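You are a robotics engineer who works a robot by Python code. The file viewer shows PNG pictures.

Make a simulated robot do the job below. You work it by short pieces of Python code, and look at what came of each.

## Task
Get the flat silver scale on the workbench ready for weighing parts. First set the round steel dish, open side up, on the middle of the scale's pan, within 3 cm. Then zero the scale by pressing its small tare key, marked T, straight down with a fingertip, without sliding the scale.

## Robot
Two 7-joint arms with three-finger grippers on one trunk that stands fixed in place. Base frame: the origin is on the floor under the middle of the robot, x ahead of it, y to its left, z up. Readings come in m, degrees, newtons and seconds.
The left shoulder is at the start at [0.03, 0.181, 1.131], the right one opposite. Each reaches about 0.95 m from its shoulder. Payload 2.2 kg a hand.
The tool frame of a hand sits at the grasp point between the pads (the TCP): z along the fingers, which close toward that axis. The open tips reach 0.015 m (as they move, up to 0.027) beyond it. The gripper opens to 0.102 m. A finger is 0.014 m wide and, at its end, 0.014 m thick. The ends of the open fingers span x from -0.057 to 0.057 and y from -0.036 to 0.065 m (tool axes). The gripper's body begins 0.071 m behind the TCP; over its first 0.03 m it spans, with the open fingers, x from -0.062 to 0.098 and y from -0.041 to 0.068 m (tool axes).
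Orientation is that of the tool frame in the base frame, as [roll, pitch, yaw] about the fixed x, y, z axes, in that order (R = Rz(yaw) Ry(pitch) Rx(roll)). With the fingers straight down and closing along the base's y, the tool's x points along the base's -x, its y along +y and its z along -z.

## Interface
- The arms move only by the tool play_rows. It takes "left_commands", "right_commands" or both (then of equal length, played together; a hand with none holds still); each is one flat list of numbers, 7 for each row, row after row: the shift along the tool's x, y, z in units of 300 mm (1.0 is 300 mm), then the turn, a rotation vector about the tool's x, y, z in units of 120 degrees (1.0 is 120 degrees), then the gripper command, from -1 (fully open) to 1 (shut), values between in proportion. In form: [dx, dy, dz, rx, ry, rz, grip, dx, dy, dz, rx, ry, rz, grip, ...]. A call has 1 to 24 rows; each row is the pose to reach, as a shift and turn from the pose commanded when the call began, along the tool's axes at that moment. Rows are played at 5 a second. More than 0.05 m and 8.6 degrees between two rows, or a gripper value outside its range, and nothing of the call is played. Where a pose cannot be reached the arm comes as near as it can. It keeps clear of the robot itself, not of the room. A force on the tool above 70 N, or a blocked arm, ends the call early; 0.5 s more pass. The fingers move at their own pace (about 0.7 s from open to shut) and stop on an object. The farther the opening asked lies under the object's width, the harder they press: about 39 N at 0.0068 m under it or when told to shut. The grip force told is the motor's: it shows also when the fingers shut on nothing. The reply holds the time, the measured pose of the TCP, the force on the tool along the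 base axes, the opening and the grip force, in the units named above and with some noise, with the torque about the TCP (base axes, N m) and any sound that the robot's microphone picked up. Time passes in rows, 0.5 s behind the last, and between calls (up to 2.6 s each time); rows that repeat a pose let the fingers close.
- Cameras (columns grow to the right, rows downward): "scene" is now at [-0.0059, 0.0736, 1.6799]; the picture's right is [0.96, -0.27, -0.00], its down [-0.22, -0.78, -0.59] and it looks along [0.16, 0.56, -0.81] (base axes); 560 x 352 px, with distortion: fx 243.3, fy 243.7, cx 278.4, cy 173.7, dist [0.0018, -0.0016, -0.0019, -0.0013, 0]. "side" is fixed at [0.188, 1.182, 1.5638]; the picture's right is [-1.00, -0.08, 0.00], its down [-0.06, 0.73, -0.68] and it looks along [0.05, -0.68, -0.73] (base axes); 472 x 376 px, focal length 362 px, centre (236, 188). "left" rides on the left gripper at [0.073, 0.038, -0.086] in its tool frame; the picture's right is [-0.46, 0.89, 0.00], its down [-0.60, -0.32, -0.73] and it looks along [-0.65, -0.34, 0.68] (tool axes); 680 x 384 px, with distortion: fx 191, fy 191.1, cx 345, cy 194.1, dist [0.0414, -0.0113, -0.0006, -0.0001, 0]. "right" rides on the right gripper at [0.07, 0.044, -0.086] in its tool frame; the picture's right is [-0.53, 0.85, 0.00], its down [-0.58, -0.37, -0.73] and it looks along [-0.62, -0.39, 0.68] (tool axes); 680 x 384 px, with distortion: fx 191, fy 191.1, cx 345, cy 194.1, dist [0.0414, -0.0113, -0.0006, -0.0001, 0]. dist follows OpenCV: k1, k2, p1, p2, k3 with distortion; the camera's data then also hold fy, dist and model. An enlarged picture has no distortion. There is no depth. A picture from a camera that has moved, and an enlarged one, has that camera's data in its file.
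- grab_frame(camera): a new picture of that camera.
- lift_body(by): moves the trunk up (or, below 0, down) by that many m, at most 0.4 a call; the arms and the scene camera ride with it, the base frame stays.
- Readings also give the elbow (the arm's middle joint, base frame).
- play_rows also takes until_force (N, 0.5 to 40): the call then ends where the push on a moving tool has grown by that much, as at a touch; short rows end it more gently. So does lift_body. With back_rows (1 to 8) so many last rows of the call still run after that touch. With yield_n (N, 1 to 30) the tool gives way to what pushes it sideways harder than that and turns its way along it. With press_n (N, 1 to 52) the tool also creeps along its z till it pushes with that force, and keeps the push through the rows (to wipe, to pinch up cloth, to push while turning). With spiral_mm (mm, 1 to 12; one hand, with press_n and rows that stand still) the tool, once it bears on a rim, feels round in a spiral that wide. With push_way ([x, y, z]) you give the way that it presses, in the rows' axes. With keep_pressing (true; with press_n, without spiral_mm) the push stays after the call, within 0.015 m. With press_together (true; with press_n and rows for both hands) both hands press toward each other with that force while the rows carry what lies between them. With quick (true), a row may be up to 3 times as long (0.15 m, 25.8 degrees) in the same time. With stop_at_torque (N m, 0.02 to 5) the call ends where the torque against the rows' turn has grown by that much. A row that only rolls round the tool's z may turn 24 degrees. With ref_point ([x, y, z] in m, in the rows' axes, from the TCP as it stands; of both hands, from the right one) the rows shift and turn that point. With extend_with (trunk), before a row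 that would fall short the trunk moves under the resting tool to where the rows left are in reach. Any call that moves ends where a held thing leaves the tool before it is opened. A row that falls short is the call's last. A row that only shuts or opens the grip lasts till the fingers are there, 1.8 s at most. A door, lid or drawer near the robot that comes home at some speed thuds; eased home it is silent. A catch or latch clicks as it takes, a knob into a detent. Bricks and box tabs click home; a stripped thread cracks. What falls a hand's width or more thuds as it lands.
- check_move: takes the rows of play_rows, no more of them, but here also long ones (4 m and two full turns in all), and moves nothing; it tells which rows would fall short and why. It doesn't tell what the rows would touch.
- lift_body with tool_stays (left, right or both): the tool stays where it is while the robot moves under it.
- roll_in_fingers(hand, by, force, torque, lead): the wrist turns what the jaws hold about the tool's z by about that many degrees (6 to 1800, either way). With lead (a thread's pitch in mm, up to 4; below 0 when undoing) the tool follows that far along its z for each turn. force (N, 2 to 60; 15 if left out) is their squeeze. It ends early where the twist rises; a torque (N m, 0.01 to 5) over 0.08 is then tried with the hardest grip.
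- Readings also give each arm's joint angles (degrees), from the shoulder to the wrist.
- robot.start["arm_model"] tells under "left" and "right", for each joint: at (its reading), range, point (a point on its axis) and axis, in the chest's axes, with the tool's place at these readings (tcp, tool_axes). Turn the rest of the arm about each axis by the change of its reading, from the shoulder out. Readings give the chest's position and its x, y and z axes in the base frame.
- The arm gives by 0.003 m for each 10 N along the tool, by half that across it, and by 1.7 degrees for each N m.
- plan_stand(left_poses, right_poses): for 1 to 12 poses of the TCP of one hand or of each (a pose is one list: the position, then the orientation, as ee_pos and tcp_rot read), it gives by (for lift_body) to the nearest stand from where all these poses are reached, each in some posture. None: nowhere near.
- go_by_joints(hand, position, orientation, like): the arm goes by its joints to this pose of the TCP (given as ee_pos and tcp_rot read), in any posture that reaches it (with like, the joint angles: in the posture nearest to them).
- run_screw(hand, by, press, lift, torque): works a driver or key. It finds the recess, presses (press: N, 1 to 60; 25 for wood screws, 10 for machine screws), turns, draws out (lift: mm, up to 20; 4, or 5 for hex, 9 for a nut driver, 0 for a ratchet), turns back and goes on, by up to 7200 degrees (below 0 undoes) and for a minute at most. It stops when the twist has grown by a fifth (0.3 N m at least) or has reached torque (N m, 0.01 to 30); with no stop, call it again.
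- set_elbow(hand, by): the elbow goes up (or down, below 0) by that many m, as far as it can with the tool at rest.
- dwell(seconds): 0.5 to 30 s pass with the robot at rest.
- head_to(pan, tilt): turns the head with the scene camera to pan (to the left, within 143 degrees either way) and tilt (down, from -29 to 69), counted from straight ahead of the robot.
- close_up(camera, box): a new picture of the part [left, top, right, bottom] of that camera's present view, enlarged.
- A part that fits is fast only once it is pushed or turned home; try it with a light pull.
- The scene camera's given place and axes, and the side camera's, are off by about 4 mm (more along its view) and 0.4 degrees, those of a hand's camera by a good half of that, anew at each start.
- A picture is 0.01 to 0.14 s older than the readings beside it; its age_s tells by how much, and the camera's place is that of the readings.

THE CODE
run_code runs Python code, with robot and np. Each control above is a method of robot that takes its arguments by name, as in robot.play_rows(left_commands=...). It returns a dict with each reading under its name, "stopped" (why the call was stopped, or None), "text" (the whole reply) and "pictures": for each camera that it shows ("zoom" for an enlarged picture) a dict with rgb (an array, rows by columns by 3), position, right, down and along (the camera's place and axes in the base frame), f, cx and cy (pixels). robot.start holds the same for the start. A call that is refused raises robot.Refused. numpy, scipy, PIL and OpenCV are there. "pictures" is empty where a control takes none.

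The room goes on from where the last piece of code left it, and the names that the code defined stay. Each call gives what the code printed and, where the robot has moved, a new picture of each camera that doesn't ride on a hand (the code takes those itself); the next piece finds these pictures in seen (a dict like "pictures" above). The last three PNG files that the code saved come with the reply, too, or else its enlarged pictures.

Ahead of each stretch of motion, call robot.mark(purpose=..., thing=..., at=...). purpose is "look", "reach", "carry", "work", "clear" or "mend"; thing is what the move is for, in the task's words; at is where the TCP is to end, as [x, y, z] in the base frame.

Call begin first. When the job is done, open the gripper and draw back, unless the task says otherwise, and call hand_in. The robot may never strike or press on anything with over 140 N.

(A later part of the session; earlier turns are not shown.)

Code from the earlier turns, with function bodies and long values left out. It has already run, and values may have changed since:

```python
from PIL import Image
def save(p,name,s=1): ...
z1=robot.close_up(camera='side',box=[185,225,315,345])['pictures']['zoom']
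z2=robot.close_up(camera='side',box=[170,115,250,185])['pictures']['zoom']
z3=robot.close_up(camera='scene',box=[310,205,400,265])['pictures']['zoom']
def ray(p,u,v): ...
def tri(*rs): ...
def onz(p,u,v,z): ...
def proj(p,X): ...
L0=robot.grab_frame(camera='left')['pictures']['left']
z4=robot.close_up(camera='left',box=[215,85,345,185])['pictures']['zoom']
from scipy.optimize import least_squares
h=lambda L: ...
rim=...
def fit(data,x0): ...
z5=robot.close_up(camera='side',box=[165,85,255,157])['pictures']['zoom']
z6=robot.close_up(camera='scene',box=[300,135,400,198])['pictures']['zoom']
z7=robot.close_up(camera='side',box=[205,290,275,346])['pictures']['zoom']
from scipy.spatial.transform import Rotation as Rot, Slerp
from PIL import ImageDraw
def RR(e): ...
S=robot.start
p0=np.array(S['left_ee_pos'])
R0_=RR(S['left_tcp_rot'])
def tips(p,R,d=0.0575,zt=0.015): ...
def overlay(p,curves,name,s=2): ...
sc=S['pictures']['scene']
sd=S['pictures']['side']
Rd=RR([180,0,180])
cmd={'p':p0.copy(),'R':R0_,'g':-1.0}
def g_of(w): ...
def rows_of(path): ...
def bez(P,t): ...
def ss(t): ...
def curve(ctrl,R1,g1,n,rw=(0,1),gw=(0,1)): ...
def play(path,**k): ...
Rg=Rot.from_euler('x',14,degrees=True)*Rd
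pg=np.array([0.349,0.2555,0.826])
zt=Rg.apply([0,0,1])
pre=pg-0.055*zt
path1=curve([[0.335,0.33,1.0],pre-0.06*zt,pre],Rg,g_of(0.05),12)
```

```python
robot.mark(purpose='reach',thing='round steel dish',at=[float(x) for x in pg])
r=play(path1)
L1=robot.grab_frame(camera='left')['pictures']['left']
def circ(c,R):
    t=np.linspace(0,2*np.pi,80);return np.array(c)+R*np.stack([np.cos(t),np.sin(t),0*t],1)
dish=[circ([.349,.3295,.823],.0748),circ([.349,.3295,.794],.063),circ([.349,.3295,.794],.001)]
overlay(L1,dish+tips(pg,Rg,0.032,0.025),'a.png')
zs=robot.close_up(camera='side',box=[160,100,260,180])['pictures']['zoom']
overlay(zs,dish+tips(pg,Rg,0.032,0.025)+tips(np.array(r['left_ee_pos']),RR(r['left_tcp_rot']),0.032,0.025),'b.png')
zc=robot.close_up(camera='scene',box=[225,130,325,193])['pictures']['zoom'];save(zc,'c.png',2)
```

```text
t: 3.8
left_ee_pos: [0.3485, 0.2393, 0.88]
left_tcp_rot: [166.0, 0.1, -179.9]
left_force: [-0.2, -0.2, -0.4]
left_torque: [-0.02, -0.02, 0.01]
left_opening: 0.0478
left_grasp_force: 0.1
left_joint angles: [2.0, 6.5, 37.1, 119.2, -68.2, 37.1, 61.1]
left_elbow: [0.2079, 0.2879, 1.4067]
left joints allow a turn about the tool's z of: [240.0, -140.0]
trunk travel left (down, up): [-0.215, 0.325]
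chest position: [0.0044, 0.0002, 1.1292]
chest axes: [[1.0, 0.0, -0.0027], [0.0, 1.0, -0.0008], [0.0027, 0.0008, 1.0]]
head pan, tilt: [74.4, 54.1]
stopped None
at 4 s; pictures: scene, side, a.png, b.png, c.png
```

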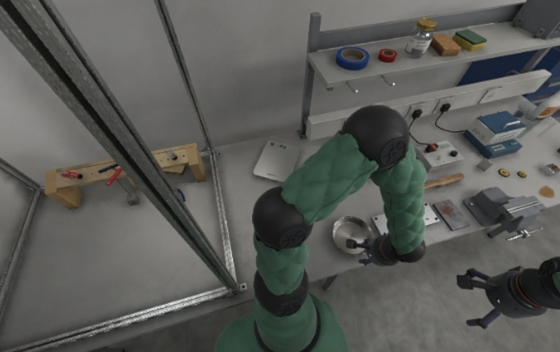

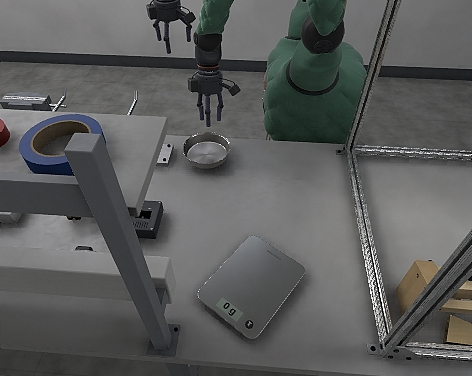

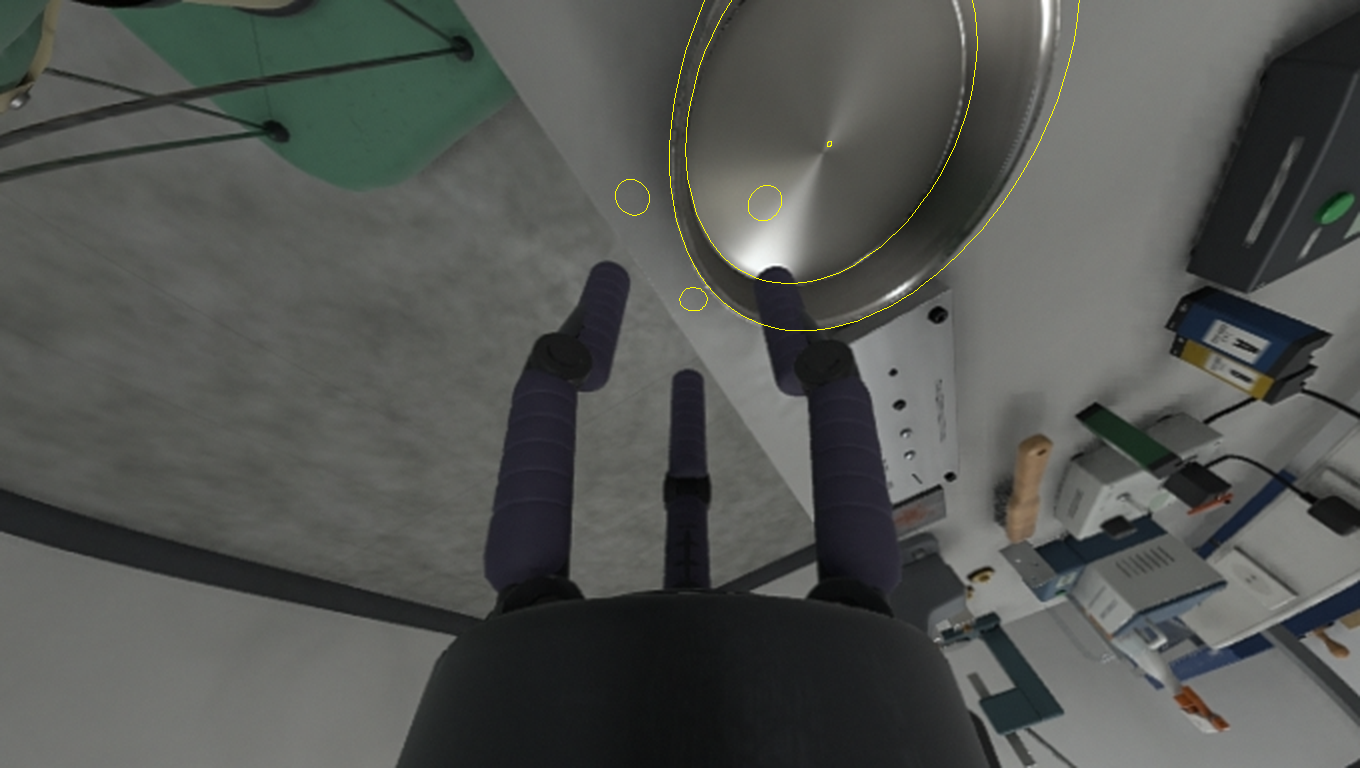

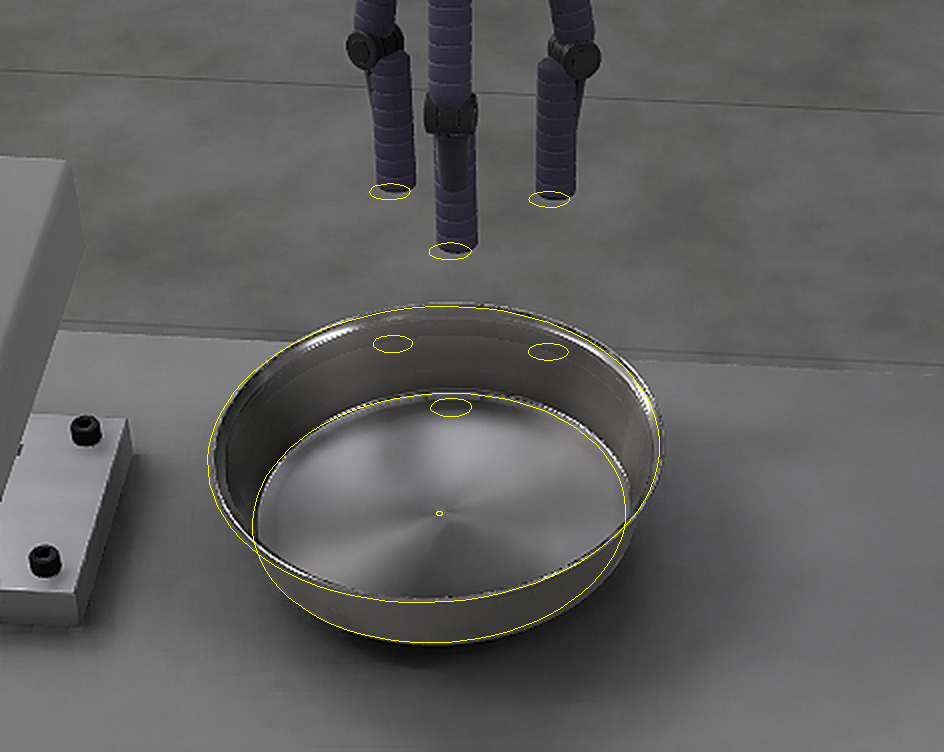

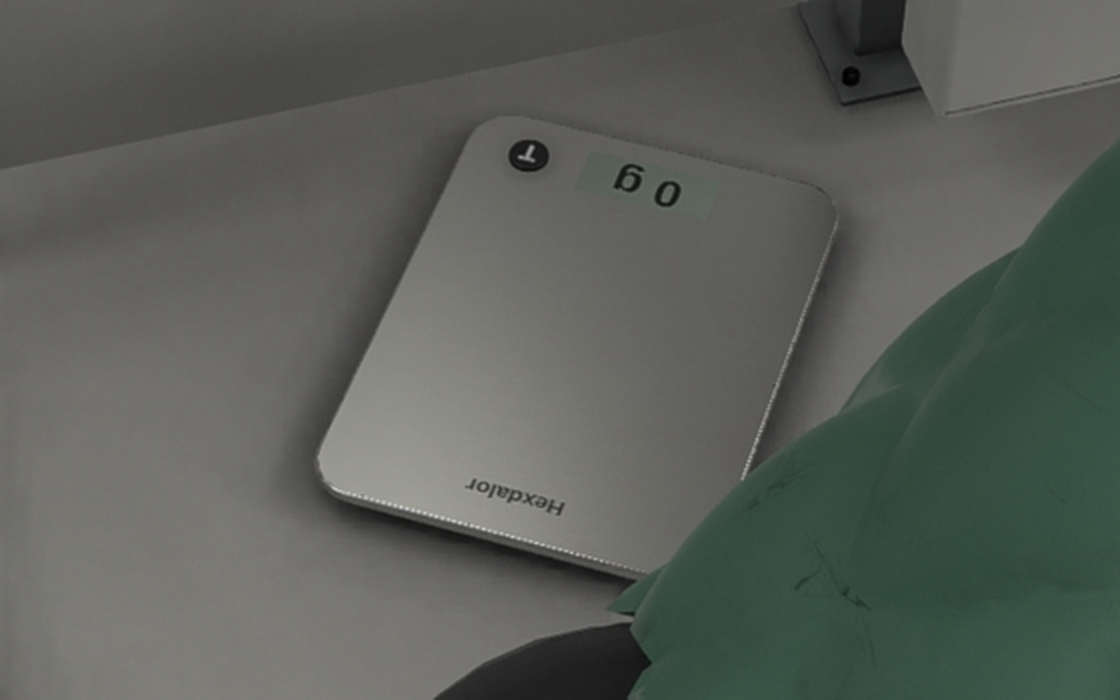

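```python
H=lambda u,v:h([(u,v)])[0]
print('dish c',tri(ray(L1,*H(826,148)),ray(z4,*H(700,376))))
print('dish c',tri(ray(L1,*H(826,148)),ray(z4,*H(700,376)),ray(z2,*H(441,424)),ray(z3,*H(511,383))))
rimL1=(L1,h([(700,10),(678,80),(671,160),(682,235),(720,300),(860,324),(940,275),(1010,180),(1048,90),(1062,10)]))
print(fit([rimL1,rim['z4']],[.347,.329,.83,.07]),fit([rimL1]+list(rim.values()),[.347,.329,.83,.07]))
print('key',tri(ray(zc,*H(528.5,154.5)),ray(z7,*H(596,460))))
for a,b in [((590,151),(427,426)),((573,190),(517,313)),((707,221),(236,97))]:
    print('disp',tri(ray(zc,*H(*a)),ray(z7,*H(*b))))
print('label',tri(ray(zc,*H(515,496)),ray(z1,313,95)))
zz=0.81
def line(p,a,b,z):
    A=onz(p,*a,z);B=onz(p,*b,z);return np.cross([*A[:2],1],[*B[:2],1])
def corners(p,E,z):
    Ls=[line(p,a,b,z) for a,b in E];C=[np.cross(Ls[i],Ls[(i+1)%4]) for i in range(4)];return np.array([c[:2]/c[2] for c in C])
C1=corners(zc,[h(e) for e in [[(470,137),(320,445)],[(340,494),(635,573)],[(747,475),(836,220)],[(815,184),(520,116)]]],zz)
C2=corners(z1,[[(228,42),(77,203)],[(82,237),(226,353)],[(263,346),(406,160)],[(402,129),(260,38)]],zz)
for C in (C1,C2):print(C.round(4),C.mean(0),np.linalg.norm(C-np.roll(C,1,0),axis=1))
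zc0=zc
```

```text
dish c (array([0.35352455, 0.33046646, 0.78789372]), [np.float64(0.0012972033485400094), np.float64(0.0012972033485398819)])
dish c (array([0.35007993, 0.32950211, 0.79209243]), [np.float64(0.0008952025989071645), np.float64(0.004521616426295125), np.float64(0.0032874401263713977), np.float64(0.0015252814293843196)])
(array([0.35494887, 0.32918013, 0.81675692, 0.07543988]), np.float64(0.0012725680164333798)) (array([0.34979599, 0.3287907 , 0.82198426, 0.0745608 ]), np.float64(0.0025895604455495602))
key (array([0.18356362, 0.86661866, 0.79995529]), [np.float64(0.000985338568355849), np.float64(0.0009853385683559633)])
disp (array([0.21067935, 0.86265314, 0.79845688]), [np.float64(0.0011188345225840507), np.float64(0.0011188345225839353)])
disp (array([0.19749125, 0.84272832, 0.79812136]), [np.float64(0.0011631202122567633), np.float64(0.0011631202122568045)])
disp (array([0.24761953, 0.80919897, 0.7988089 ]), [np.float64(0.00044441399633867644), np.float64(0.0004444139963387047)])
label (array([0.13094878, 0.6899014 , 0.79907218]), [np.float64(0.0005376355359265769), np.float64(0.0005376355359266134)])
[[0.0486 0.7112]
 [0.1882 0.6183]
 [0.3065 0.7999]
 [0.1687 0.8899]] [0.17800582 0.75482122] [0.2154275  0.16772035 0.21680981 0.16456624]
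[[0.3104 0.8148]
 [0.1747 0.9079]
 [0.0516 0.7308]
 [0.1899 0.6365]] [0.18166552 0.77249786] [0.21525793 0.16455195 0.21575964 0.16737956]
at 4 s; pictures: none, as the robot has not moved
```

```python
pg=np.array([0.3515,0.2555,0.823])
robot.mark(purpose='reach',thing='round steel dish',at=[float(x) for x in pg])
path=curve([pg],Rg,g_of(0.04),6)
path+=[(pg,Rg,g_of(w)) for w in (0.02,0.0)]
r=play(path)
L2=robot.grab_frame(camera='left')['pictures']['left'];save(L2,'a.png',2)
zs=robot.close_up(camera='side',box=[160,100,260,180])['pictures']['zoom']
overlay(zs,dish,'b.png')
zc=robot.close_up(camera='scene',box=[310,205,410,268])['pictures']['zoom'];overlay(zc,dish,'c.png')
```

```text
t: 6.7
left_ee_pos: [0.3534, 0.2548, 0.8284]
left_tcp_rot: [164.3, -0.1, 179.8]
left_force: [2.4, 2.5, 7.4]
left_mean force: [0.56, 1.98, 4.16]
left_torque: [0.97, 0.19, -0.26]
left_opening: 0.0058
left_grasp_force: 38.8
left_joint angles: [6.7, 10.8, 44.8, 112.0, -79.6, 36.1, 68.6]
left_elbow: [0.2408, 0.2923, 1.3652]
left joints allow a turn about the tool's z of: [250.0, -130.0]
trunk travel left (down, up): [-0.215, 0.325]
chest position: [0.0044, 0.0003, 1.1292]
chest axes: [[1.0, 0.0, -0.0027], [-0.0001, 1.0, -0.0009], [0.0027, 0.0009, 1.0]]
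head pan, tilt: [74.4, 54.1]
stopped None
at 7 s; pictures: scene, side, a.png, b.png, c.png
```

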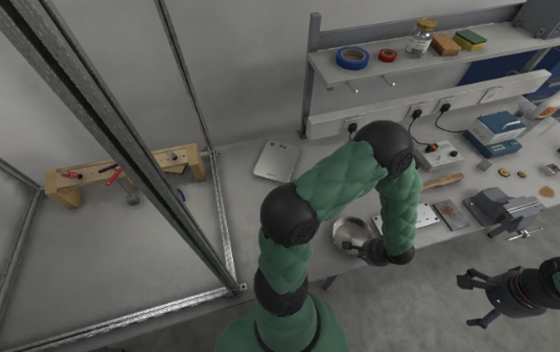

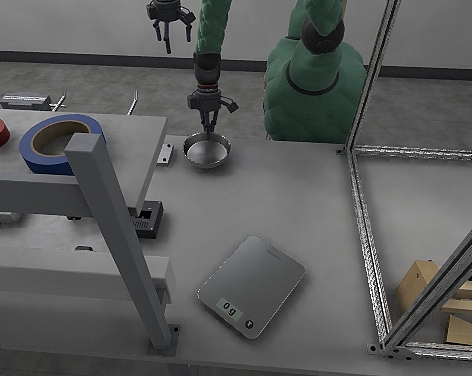

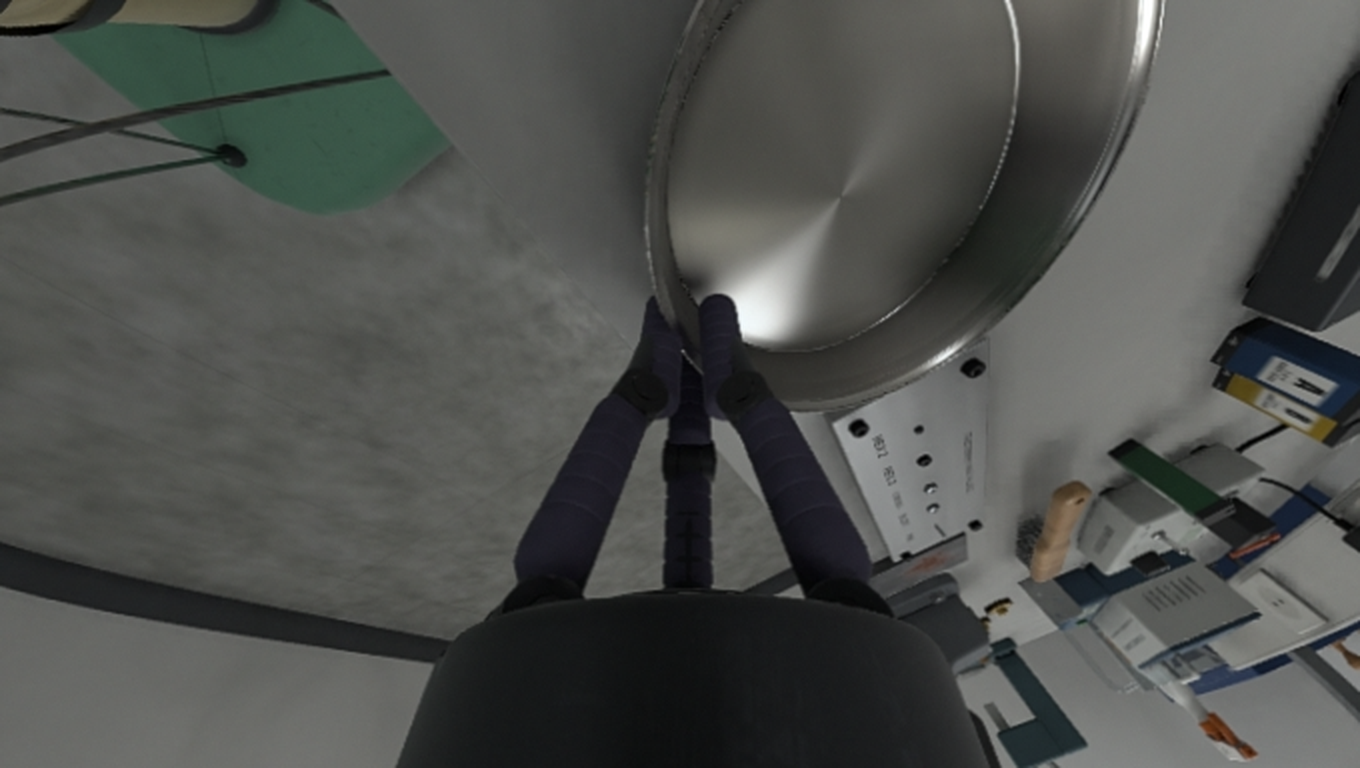

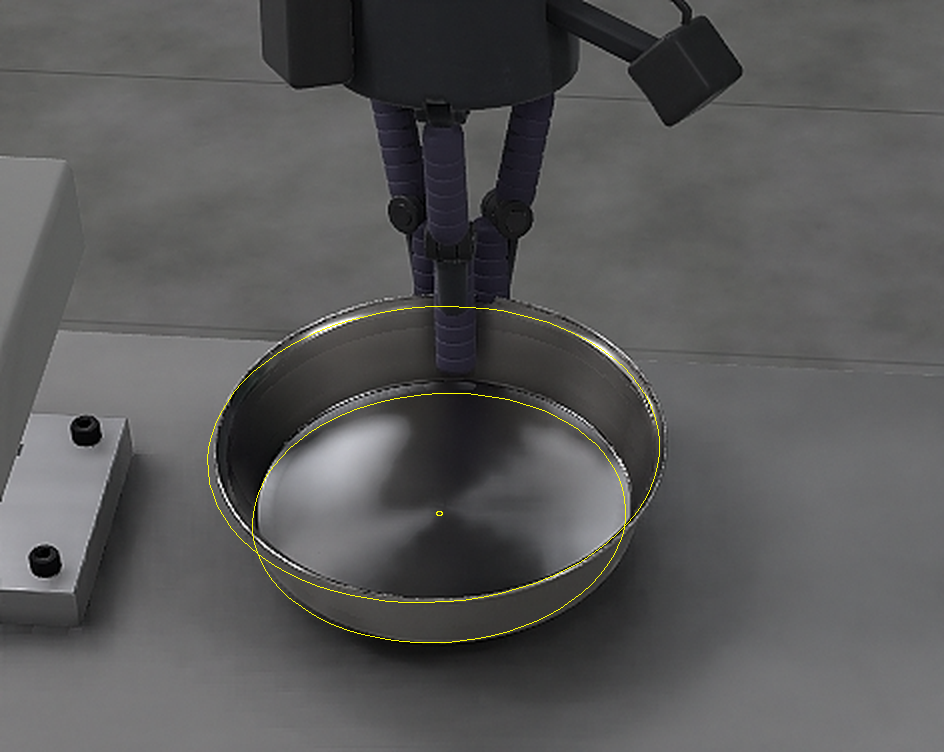

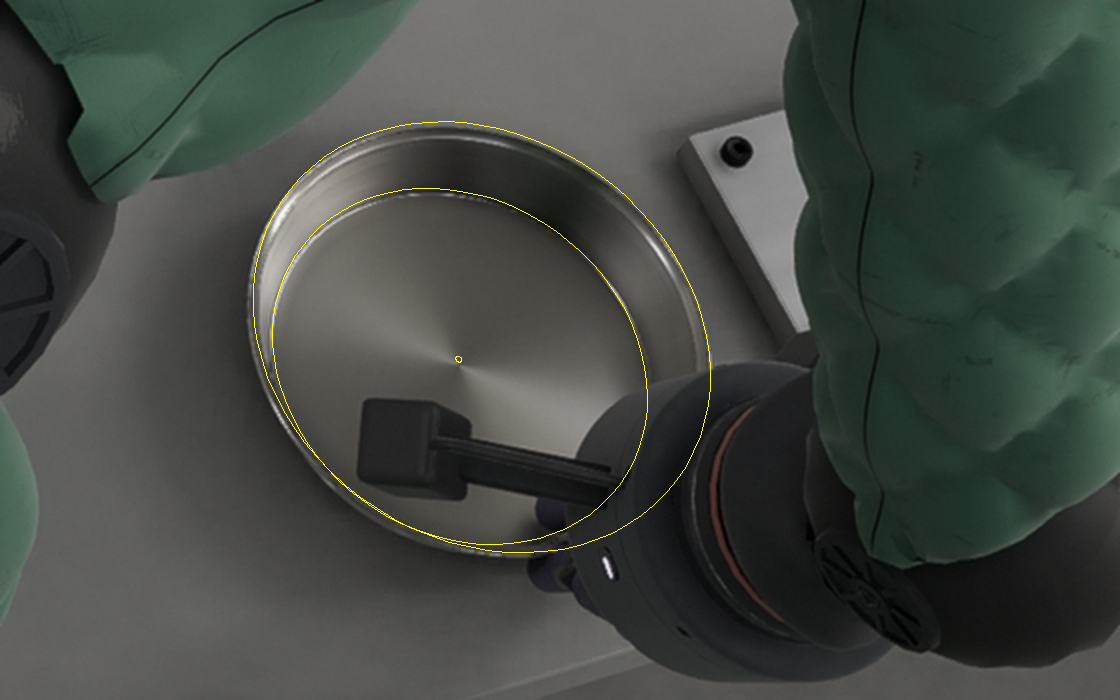

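```python
Rg2=Rot.from_euler('x',19,degrees=True)*Rd
robot.mark(purpose='carry',thing='round steel dish',at=[0.173,0.68,0.84])
p1=pg+[-0.012,0.025,0.07]
r=play(curve([pg+[0,0,0.05],p1],Rg2,1.0,6,rw=(0,.6)))
L3=robot.grab_frame(camera='left')['pictures']['left'];save(L3,'a.png',2)
zs=robot.close_up(camera='side',box=[160,100,260,180])['pictures']['zoom'];save(zs,'b.png',2)
zc=robot.close_up(camera='scene',box=[300,195,400,258])['pictures']['zoom'];save(zc,'c.png',2)
```

```text
t: 8.5
left_ee_pos: [0.3399, 0.2787, 0.8941]
left_tcp_rot: [161.3, 0.1, -179.7]
left_force: [0.3, 1.0, -1.6]
left_torque: [-0.21, -0.01, -0.01]
left_opening: 0.0055
left_grasp_force: 39.0
left_joint angles: [5.0, 3.3, 36.1, 121.7, -72.4, 40.9, 60.9]
left_elbow: [0.1896, 0.3008, 1.4142]
left joints allow a turn about the tool's z of: [240.0, -140.0]
trunk travel left (down, up): [-0.215, 0.325]
chest position: [0.0045, 0.0005, 1.1289]
chest axes: [[1.0, 0.0, -0.0028], [0.0, 1.0, -0.0011], [0.0028, 0.0011, 1.0]]
head pan, tilt: [74.4, 54.1]
stopped None
at 8 s; pictures: scene, side, a.png, b.png, c.png
```

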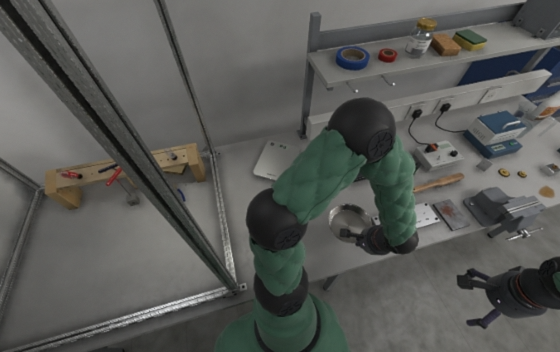

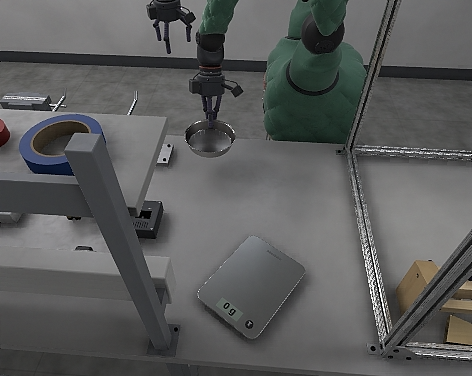

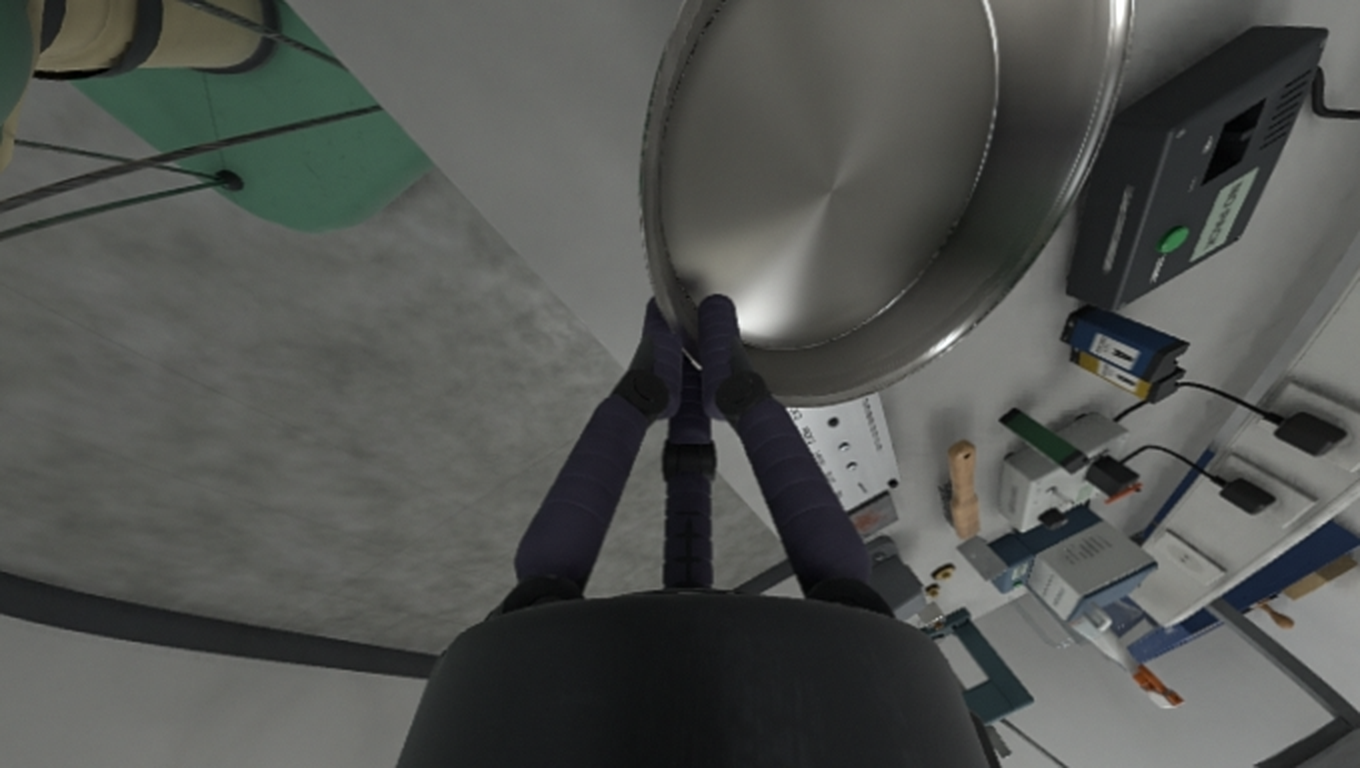

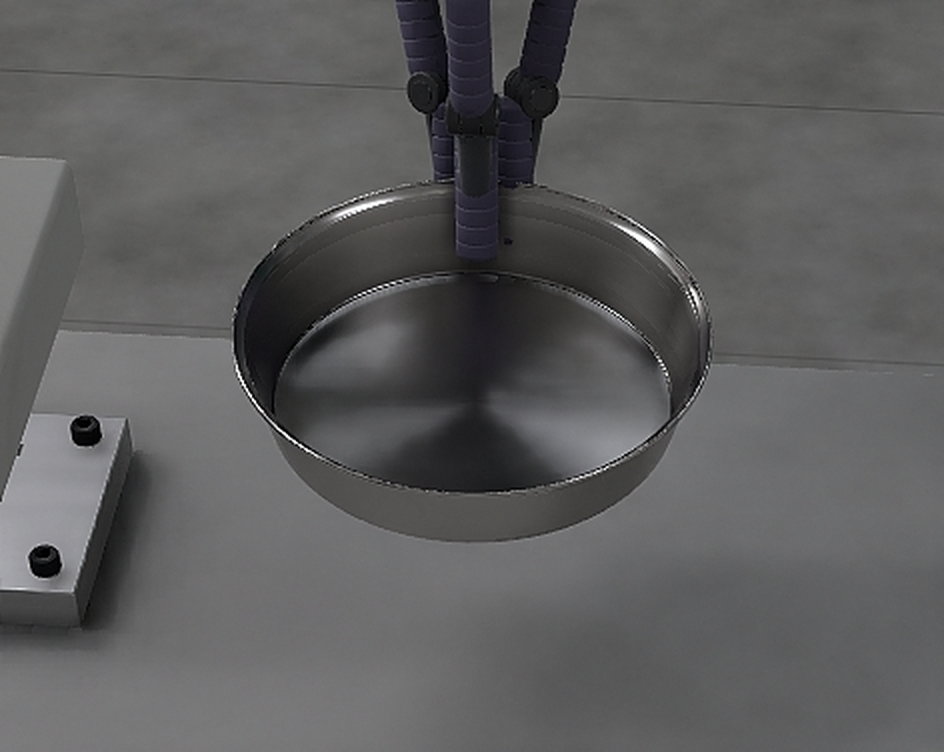

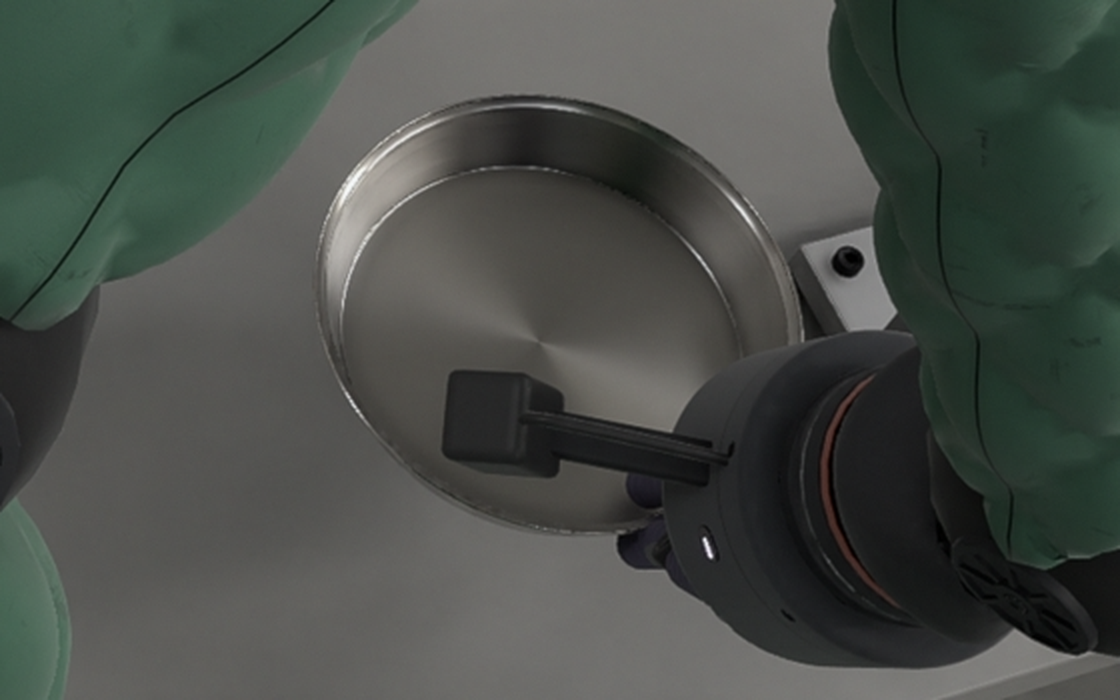

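```python
def fit3(data,x0,R=None):
    def res(x):
        n=np.array([x[3],x[4],1.]);n/=np.linalg.norm(n);r=[]
        for p,pts in data:
            for u,v in pts:
                o,d=ray(p,u,v);P=o+d*((x[:3]-o)@n)/(d@n);r.append(np.linalg.norm(P-x[:3])-(R or x[5]))
        return r
    s=least_squares(res,x0);return s.x.round(4),np.degrees(s.x[3:5]).round(1),np.std(s.fun)
A=(zs,h([(232,338),(250,280),(300,226),(370,193),(430,181),(540,185),(620,212),(685,268),(713,340),(695,398),(640,452),(560,485),(480,494),(390,484),(300,445),(250,393)]))
B=(zc,h([(316,280),(330,210),(380,143),(450,105),(520,95),(600,107),(690,152),(760,220),(798,300),(560,533),(480,513),(400,461),(335,365)]))
C=(L3,h([(680,8),(651,90),(640,180),(648,270),(830,407),(920,373),(1000,305),(1080,195),(1122,85),(1134,10)]))
print(fit3([rim['z2'],rim['z3']],[.347,.329,.82,0,0,.075]))
for D in ([A,B],[A,B,C]):print(fit3(D,[.335,.355,.88,0,0,.075]))
for D in ([A],[B],[C]):print(fit3(D,[.335,.355,.88,0,0],R=.075))
print(tri(ray(zs,*H(478,404)),ray(zc,*H(540,343))),tri(ray(zs,*H(478,404)),ray(zc,*H(540,343)),ray(L3,*H(832,190))))
```

```text
(array([ 0.3472,  0.3284,  0.8237, -0.0142,  0.0058,  0.0747]), array([-0.8,  0.3]), np.float64(0.0005899881901439894))
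(array([ 0.3292,  0.3519,  0.892 , -0.0508,  0.0283,  0.0747]), array([-2.9,  1.6]), np.float64(0.0004303388628846246))
(array([ 0.3295,  0.3525,  0.8918, -0.0506,  0.0495,  0.0737]), array([-2.9,  2.8]), np.float64(0.0014826867038584964))
(array([ 0.3302,  0.3465,  0.8876, -0.0534,  0.0324]), array([-3.1,  1.9]), np.float64(0.0003011180535141516))
(array([ 0.3286,  0.3508,  0.894 , -0.02  ,  0.0149]), array([-1.1,  0.9]), np.float64(0.0003466274945711742))
(array([ 0.3354,  0.3549,  0.8856, -0.0626,  0.0207]), array([-3.6,  1.2]), np.float64(0.00028167539456850797))
(array([0.33033763, 0.35149398, 0.86184494]), [np.float64(0.0007373508330853249), np.float64(0.0007373508330852275)]) (array([0.3311178 , 0.35125389, 0.86217593]), [np.float64(0.0016117670424397631), np.float64(0.0001725488958770764), np.float64(0.0017505600060533006)])
at 8 s; pictures: none, as the robot has not moved
```

```python
n=np.array([-0.04,0.023,1]);n/=np.linalg.norm(n)
Rl=Rot.from_rotvec(np.cross(n,[0,0,1]))
Rp=Rl*Rg2
off=Rl.apply([-0.0075,0.0735,-0.034]);print(off)
tgt=np.array([0.177,0.757,0.803])
pp=tgt-off;print(pp)
robot.mark(purpose='carry',thing='round steel dish',at=[float(x) for x in pp])
ph=pp+[0,0,0.022]
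path=curve([cmd['p']+[-0.05,0.12,0.02],ph+[0,0,0.06],ph],Rp,1.0,16)
print(robot.check_move(left_commands=rows_of(path))['text'])
r=play(path)
L4=robot.grab_frame(camera='left')['pictures']['left'];save(L4,'a.png',2)
zs=robot.close_up(camera='side',box=[175,215,325,345])['pictures']['zoom'];save(zs,'b.png',2)
zc=robot.close_up(camera='scene',box=[225,130,325,193])['pictures']['zoom'];save(zc,'c.png',2)
```

```text
[-0.00881836  0.07425805 -0.03197621]
[0.18581836 0.68274195 0.83497621]
every row is in reach
t: 12.1
left_ee_pos: [0.1843, 0.6807, 0.8585]
left_tcp_rot: [159.9, -2.3, -179.9]
left_force: [-0.9, -0.8, -3.1]
left_torque: [-0.22, -0.02, -0.05]
left_opening: 0.0055
left_grasp_force: 39.0
left_joint angles: [68.8, 16.1, 14.4, 106.9, -72.9, 16.3, -1.8]
left_elbow: [0.0929, 0.4492, 1.3752]
left joints allow a turn about the tool's z of: [170.0, -220.0]
trunk travel left (down, up): [-0.215, 0.325]
chest position: [0.0032, 0.0027, 1.1291]
chest axes: [[1.0, 0.0, -0.0023], [0.0, 1.0, -0.0024], [0.0023, 0.0024, 1.0]]
head pan, tilt: [74.4, 54.1]
stopped None
at 12 s; pictures: scene, side, a.png, b.png, c.png
```

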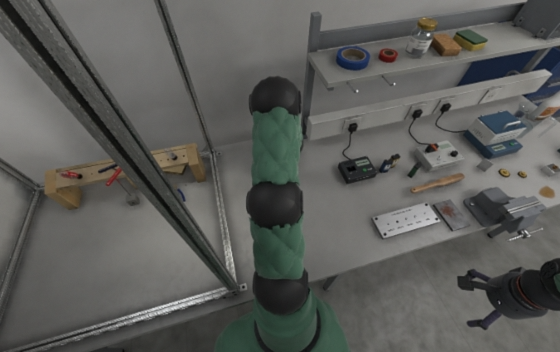

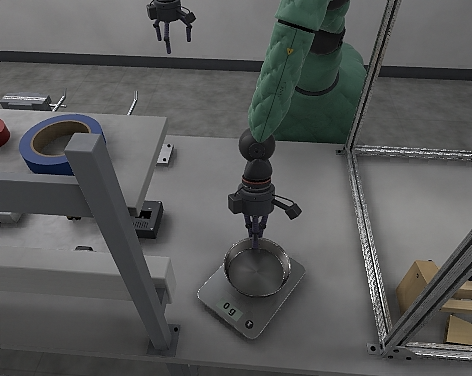

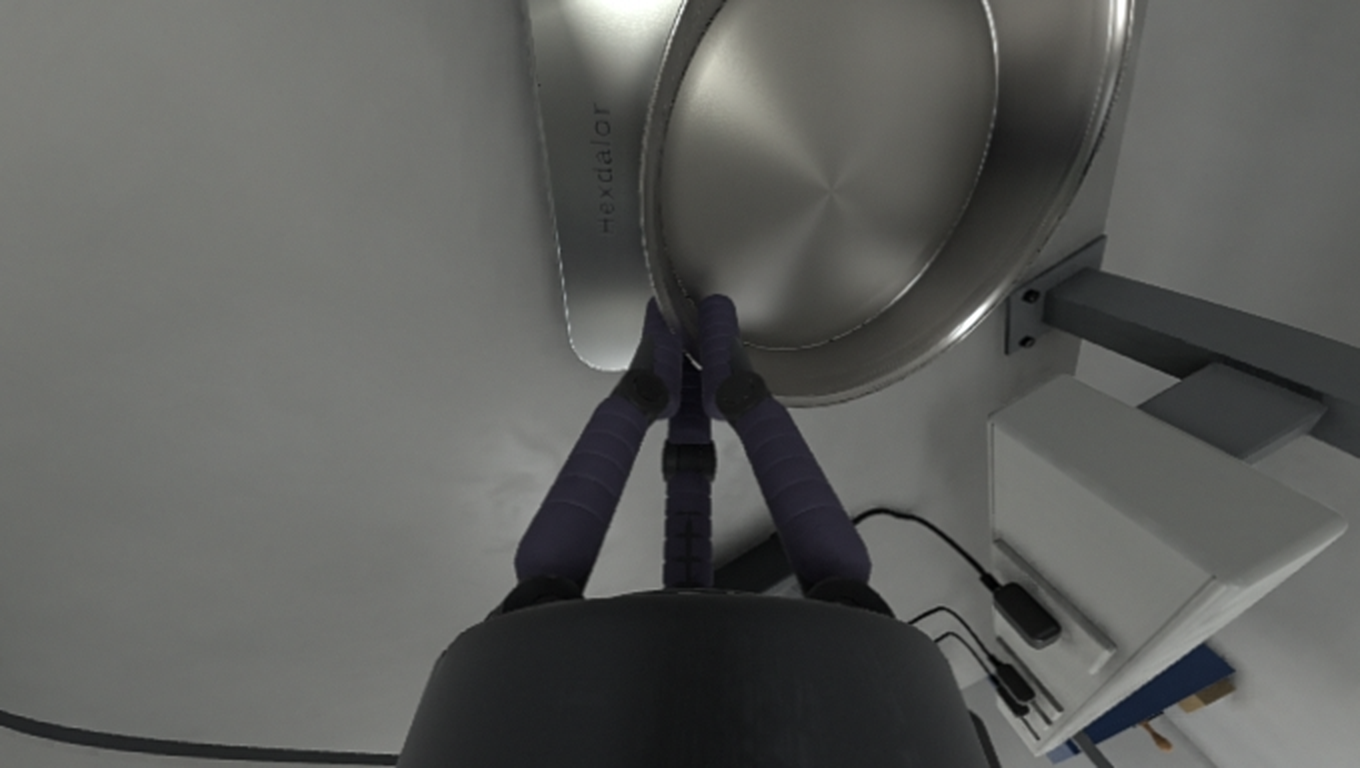

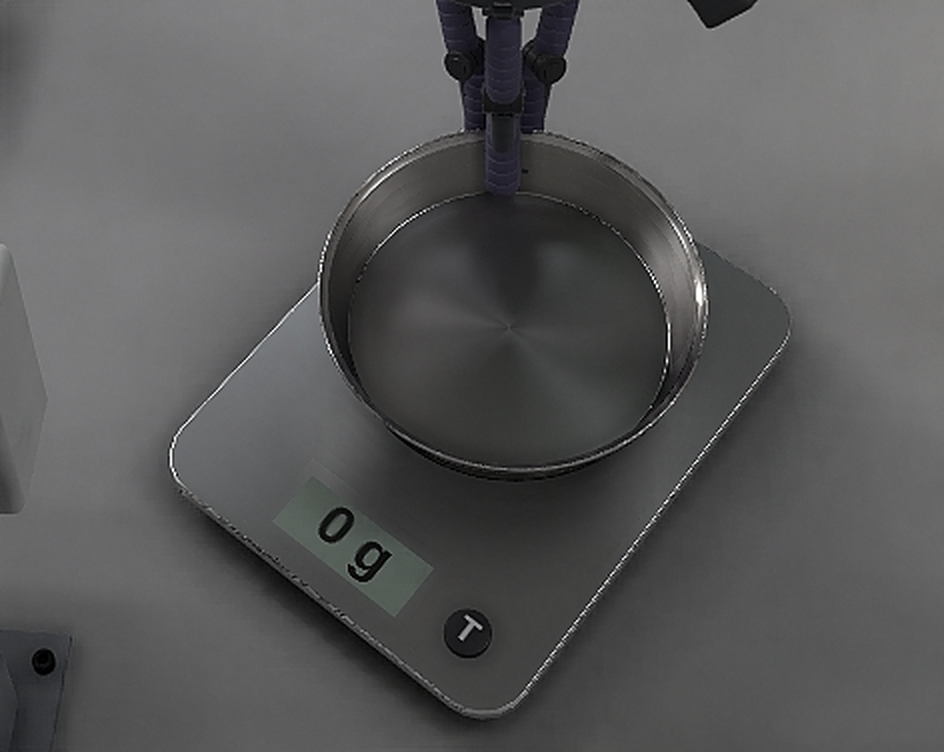

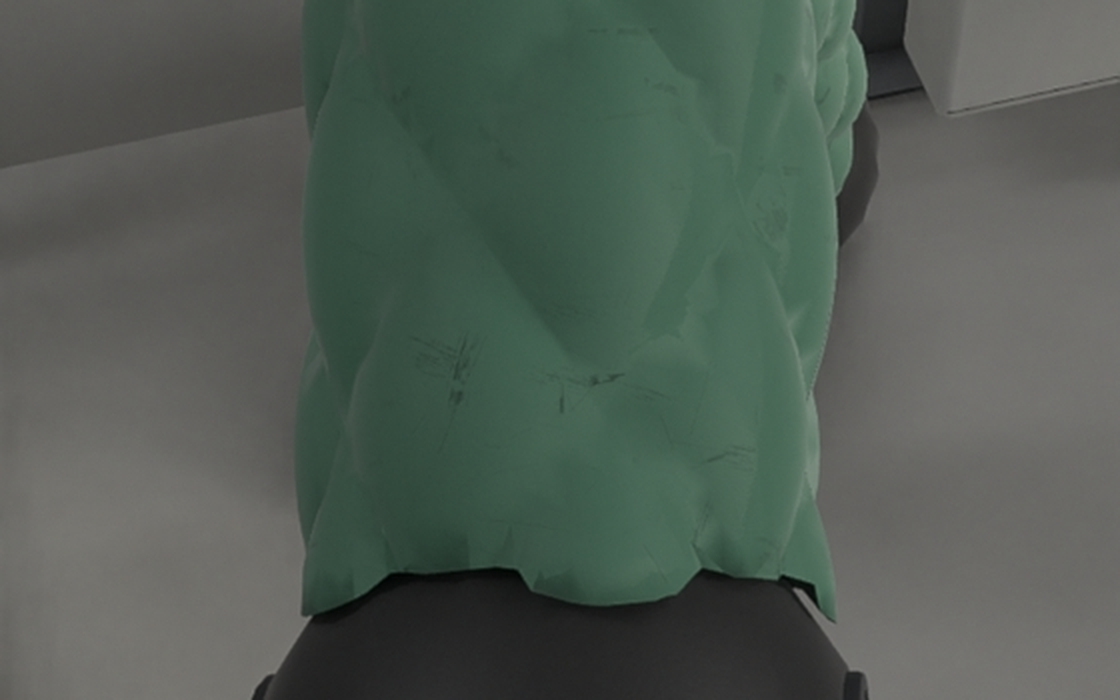

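```python
print('dish',tri(ray(zs,*H(509,327)),ray(L4,*H(832,190))))
print('label',tri(ray(z1,313,95),ray(L4,*H(604,171))))
A=(zs,h([(318,290),(333,225),(380,168),(440,136),(560,134),(630,167),(685,225),(709,300),(695,370),(650,430),(590,463),(515,474),(440,458),(370,411),(330,350)]))
print(fit3([A],[.18,.755,.855,0,0],R=.075))
print(corners(z1,[[(228,42),(77,203)],[(82,237),(226,353)],[(263,346),(406,160)],[(402,129),(260,38)]],.80).mean(0))
```

```text
dish (array([0.17613905, 0.75425154, 0.8282766 ]), [np.float64(0.0012848797169608354), np.float64(0.0012848797169609006)])
label (array([0.13392289, 0.69322508, 0.80559743]), [np.float64(0.0020896626549985905), np.float64(0.0020896626549985163)])
(array([ 0.1746,  0.7552,  0.857 , -0.0229,  0.0195]), array([-1.3,  1.1]), np.float64(0.00015335235028050018))
[0.18158149 0.76706536]
at 12 s; pictures: none, as the robot has not moved
```

```python
a=cmd['p'].copy()
path=[(a+[0.001,0.0025,-0.005],Rp,1.),(a+[0.002,0.005,-0.010],Rp,1.)]+[(a+[0.002,0.005,-0.010-0.002*i],Rp,1.) for i in range(1,11)]
robot.mark(purpose='carry',thing='round steel dish',at=[float(x) for x in a+[0.002,0.005,-0.021]])
r=play(path,until_force=3.0)
zs=robot.close_up(camera='side',box=[175,215,325,345])['pictures']['zoom'];save(zs,'b.png',2)
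L5=robot.grab_frame(camera='left')['pictures']['left'];save(L5,'a.png',2)
```

```text
t: 14.2
left_ee_pos: [0.1867, 0.6849, 0.843]
left_tcp_rot: [159.7, -2.4, -179.9]
left_force: [1.0, 0.5, -1.8]
left_torque: [-0.14, 0.03, -0.03]
left_opening: 0.0055
left_grasp_force: 38.8
left_joint angles: [68.9, 17.3, 17.1, 103.9, -77.0, 15.9, 2.4]
left_elbow: [0.1006, 0.458, 1.3619]
left joints allow a turn about the tool's z of: [180.0, -220.0]
trunk travel left (down, up): [-0.214, 0.326]
chest position: [0.0033, 0.0027, 1.1291]
chest axes: [[1.0, 0.0, -0.0024], [0.0, 1.0, -0.0024], [0.0024, 0.0024, 1.0]]
head pan, tilt: [74.4, 54.1]
stopped in row 8 (left hand): the force on the tool changed by as much as was asked; the commanded pose now lies on the row's line, as far along as the tool got
stopped stopped in row 8 (left hand): the force on the tool changed by as much as was asked; the commanded pose now lies on the row's line, as far along as the tool got
at 14 s; pictures: scene, side, b.png, a.png
```

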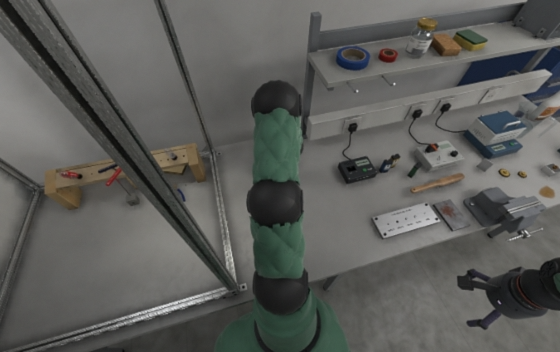

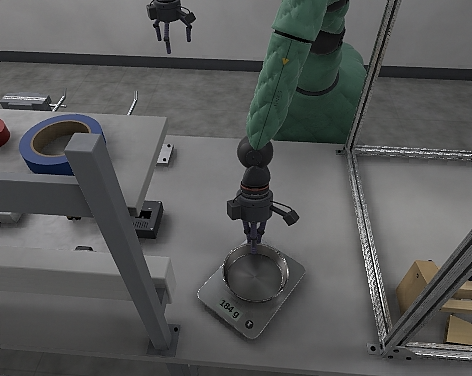

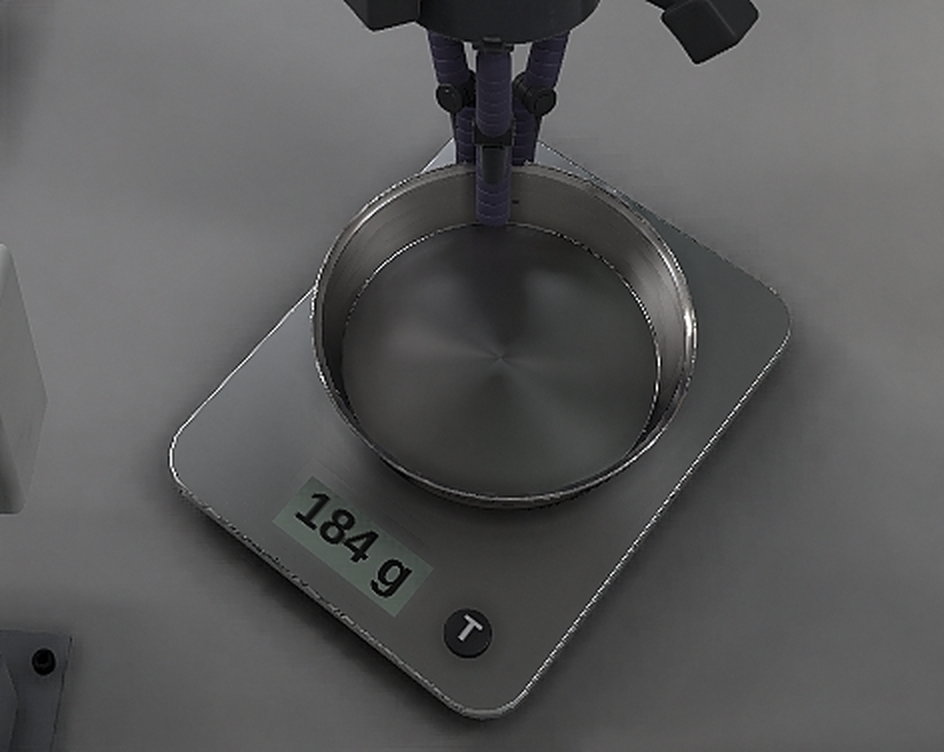

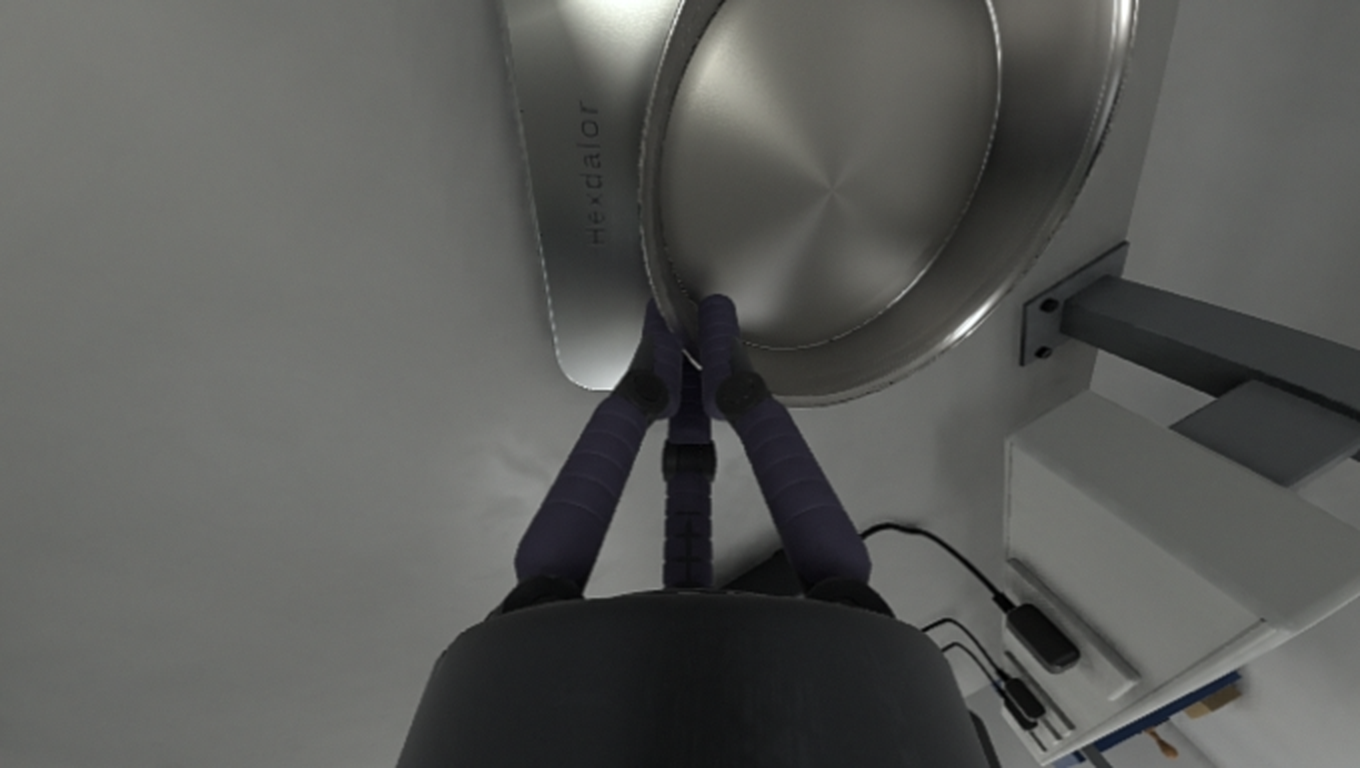

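```python
cmd['R']=Rp; cmd['p']=np.array([a[0]+0.002,a[1]+0.005,0.8420])
ztp=Rp.apply([0,0,1])
key=onz(z7,*H(596,460),0.810);print(key)
hov=np.array([key[0]+0.002,key[1]-0.008,0.852])
keep=dict(cmd)
go=g_of(0.028)
up=cmd['p']-0.045*ztp
pa=[(cmd['p'].copy(),Rp,go)]
cmd['g']=go
pa+=curve([up],Rp,go,4)
cmd['p']=up
pb=curve([up+[0,0,0.04],hov+[0,0.005,0.095],hov],Rd,1.0,11,rw=(0,.85),gw=(0.1,.7))
cmd.update(keep)
print(np.array([x[0] for x in pa+pb]).round(3))
c=robot.check_move(left_commands=rows_of(pa+pb))['text'];print(c)
if c.startswith('every'):
    robot.mark(purpose='clear',thing='round steel dish',at=[float(x) for x in up])
    r=play(pa)
    if not r['stopped'] and r['left_opening']>0.02 and abs(r['left_torque'][0])<0.1:
        robot.mark(purpose='reach',thing='tare key',at=[float(x) for x in hov])
        r=play(pb)
zs=robot.close_up(camera='side',box=[175,215,325,345])['pictures']['zoom'];save(zs,'b.png',2)
L6=robot.grab_frame(camera='left')['pictures']['left'];save(L6,'a.png',2)
```

```text
[0.18457903 0.87058177 0.81      ]
[[0.188 0.688 0.842]
 [0.188 0.685 0.849]
 [0.189 0.68  0.863]
 [0.189 0.675 0.878]
 [0.19  0.672 0.884]
 [0.189 0.673 0.89 ]
 [0.189 0.684 0.9  ]
 [0.189 0.704 0.91 ]
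 [0.189 0.732 0.916]
 [0.188 0.763 0.919]
 [0.188 0.795 0.916]
 [0.187 0.825 0.908]
 [0.187 0.849 0.892]
 [0.187 0.86  0.873]
 [0.187 0.863 0.858]
 [0.187 0.863 0.852]]
every row is in reach
t: 16.2
left_ee_pos: [0.1883, 0.6708, 0.8851]
left_tcp_rot: [159.7, -2.4, 180.0]
left_force: [0.4, -0.3, -0.4]
left_torque: [0.01, 0.02, 0.0]
left_opening: 0.0261
left_grasp_force: 0.0
left_joint angles: [67.4, 13.1, 12.7, 110.0, -68.8, 17.7, -5.1]
left_elbow: [0.0905, 0.4324, 1.3952]
left joints allow a turn about the tool's z of: [170.0, -220.0]
trunk travel left (down, up): [-0.214, 0.326]
chest position: [0.0031, 0.0023, 1.1291]
chest axes: [[1.0, 0.0, -0.0023], [0.0, 1.0, -0.0021], [0.0023, 0.0021, 1.0]]
head pan, tilt: [74.4, 54.1]
stopped None
t: 19.4
left_ee_pos: [0.1868, 0.8591, 0.8519]
left_tcp_rot: [-179.9, -0.1, -180.0]
left_force: [-0.2, -0.9, 0.2]
left_torque: [0.01, -0.01, 0.03]
left_opening: 0.0004
left_grasp_force: 39.1
left_joint angles: [76.8, 57.9, -11.1, 51.3, -4.9, 62.3, -75.4]
left_elbow: [0.1019, 0.5461, 1.2115]
left joints allow a turn about the tool's z of: [90.0, -240.0]
trunk travel left (down, up): [-0.214, 0.326]
chest position: [0.0029, 0.0033, 1.1303]
chest axes: [[1.0, 0.0, -0.0023], [0.0, 1.0, -0.0029], [0.0023, 0.0029, 1.0]]
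head pan, tilt: [74.4, 54.1]
stopped None
at 19 s; pictures: scene, side, b.png, a.png
```

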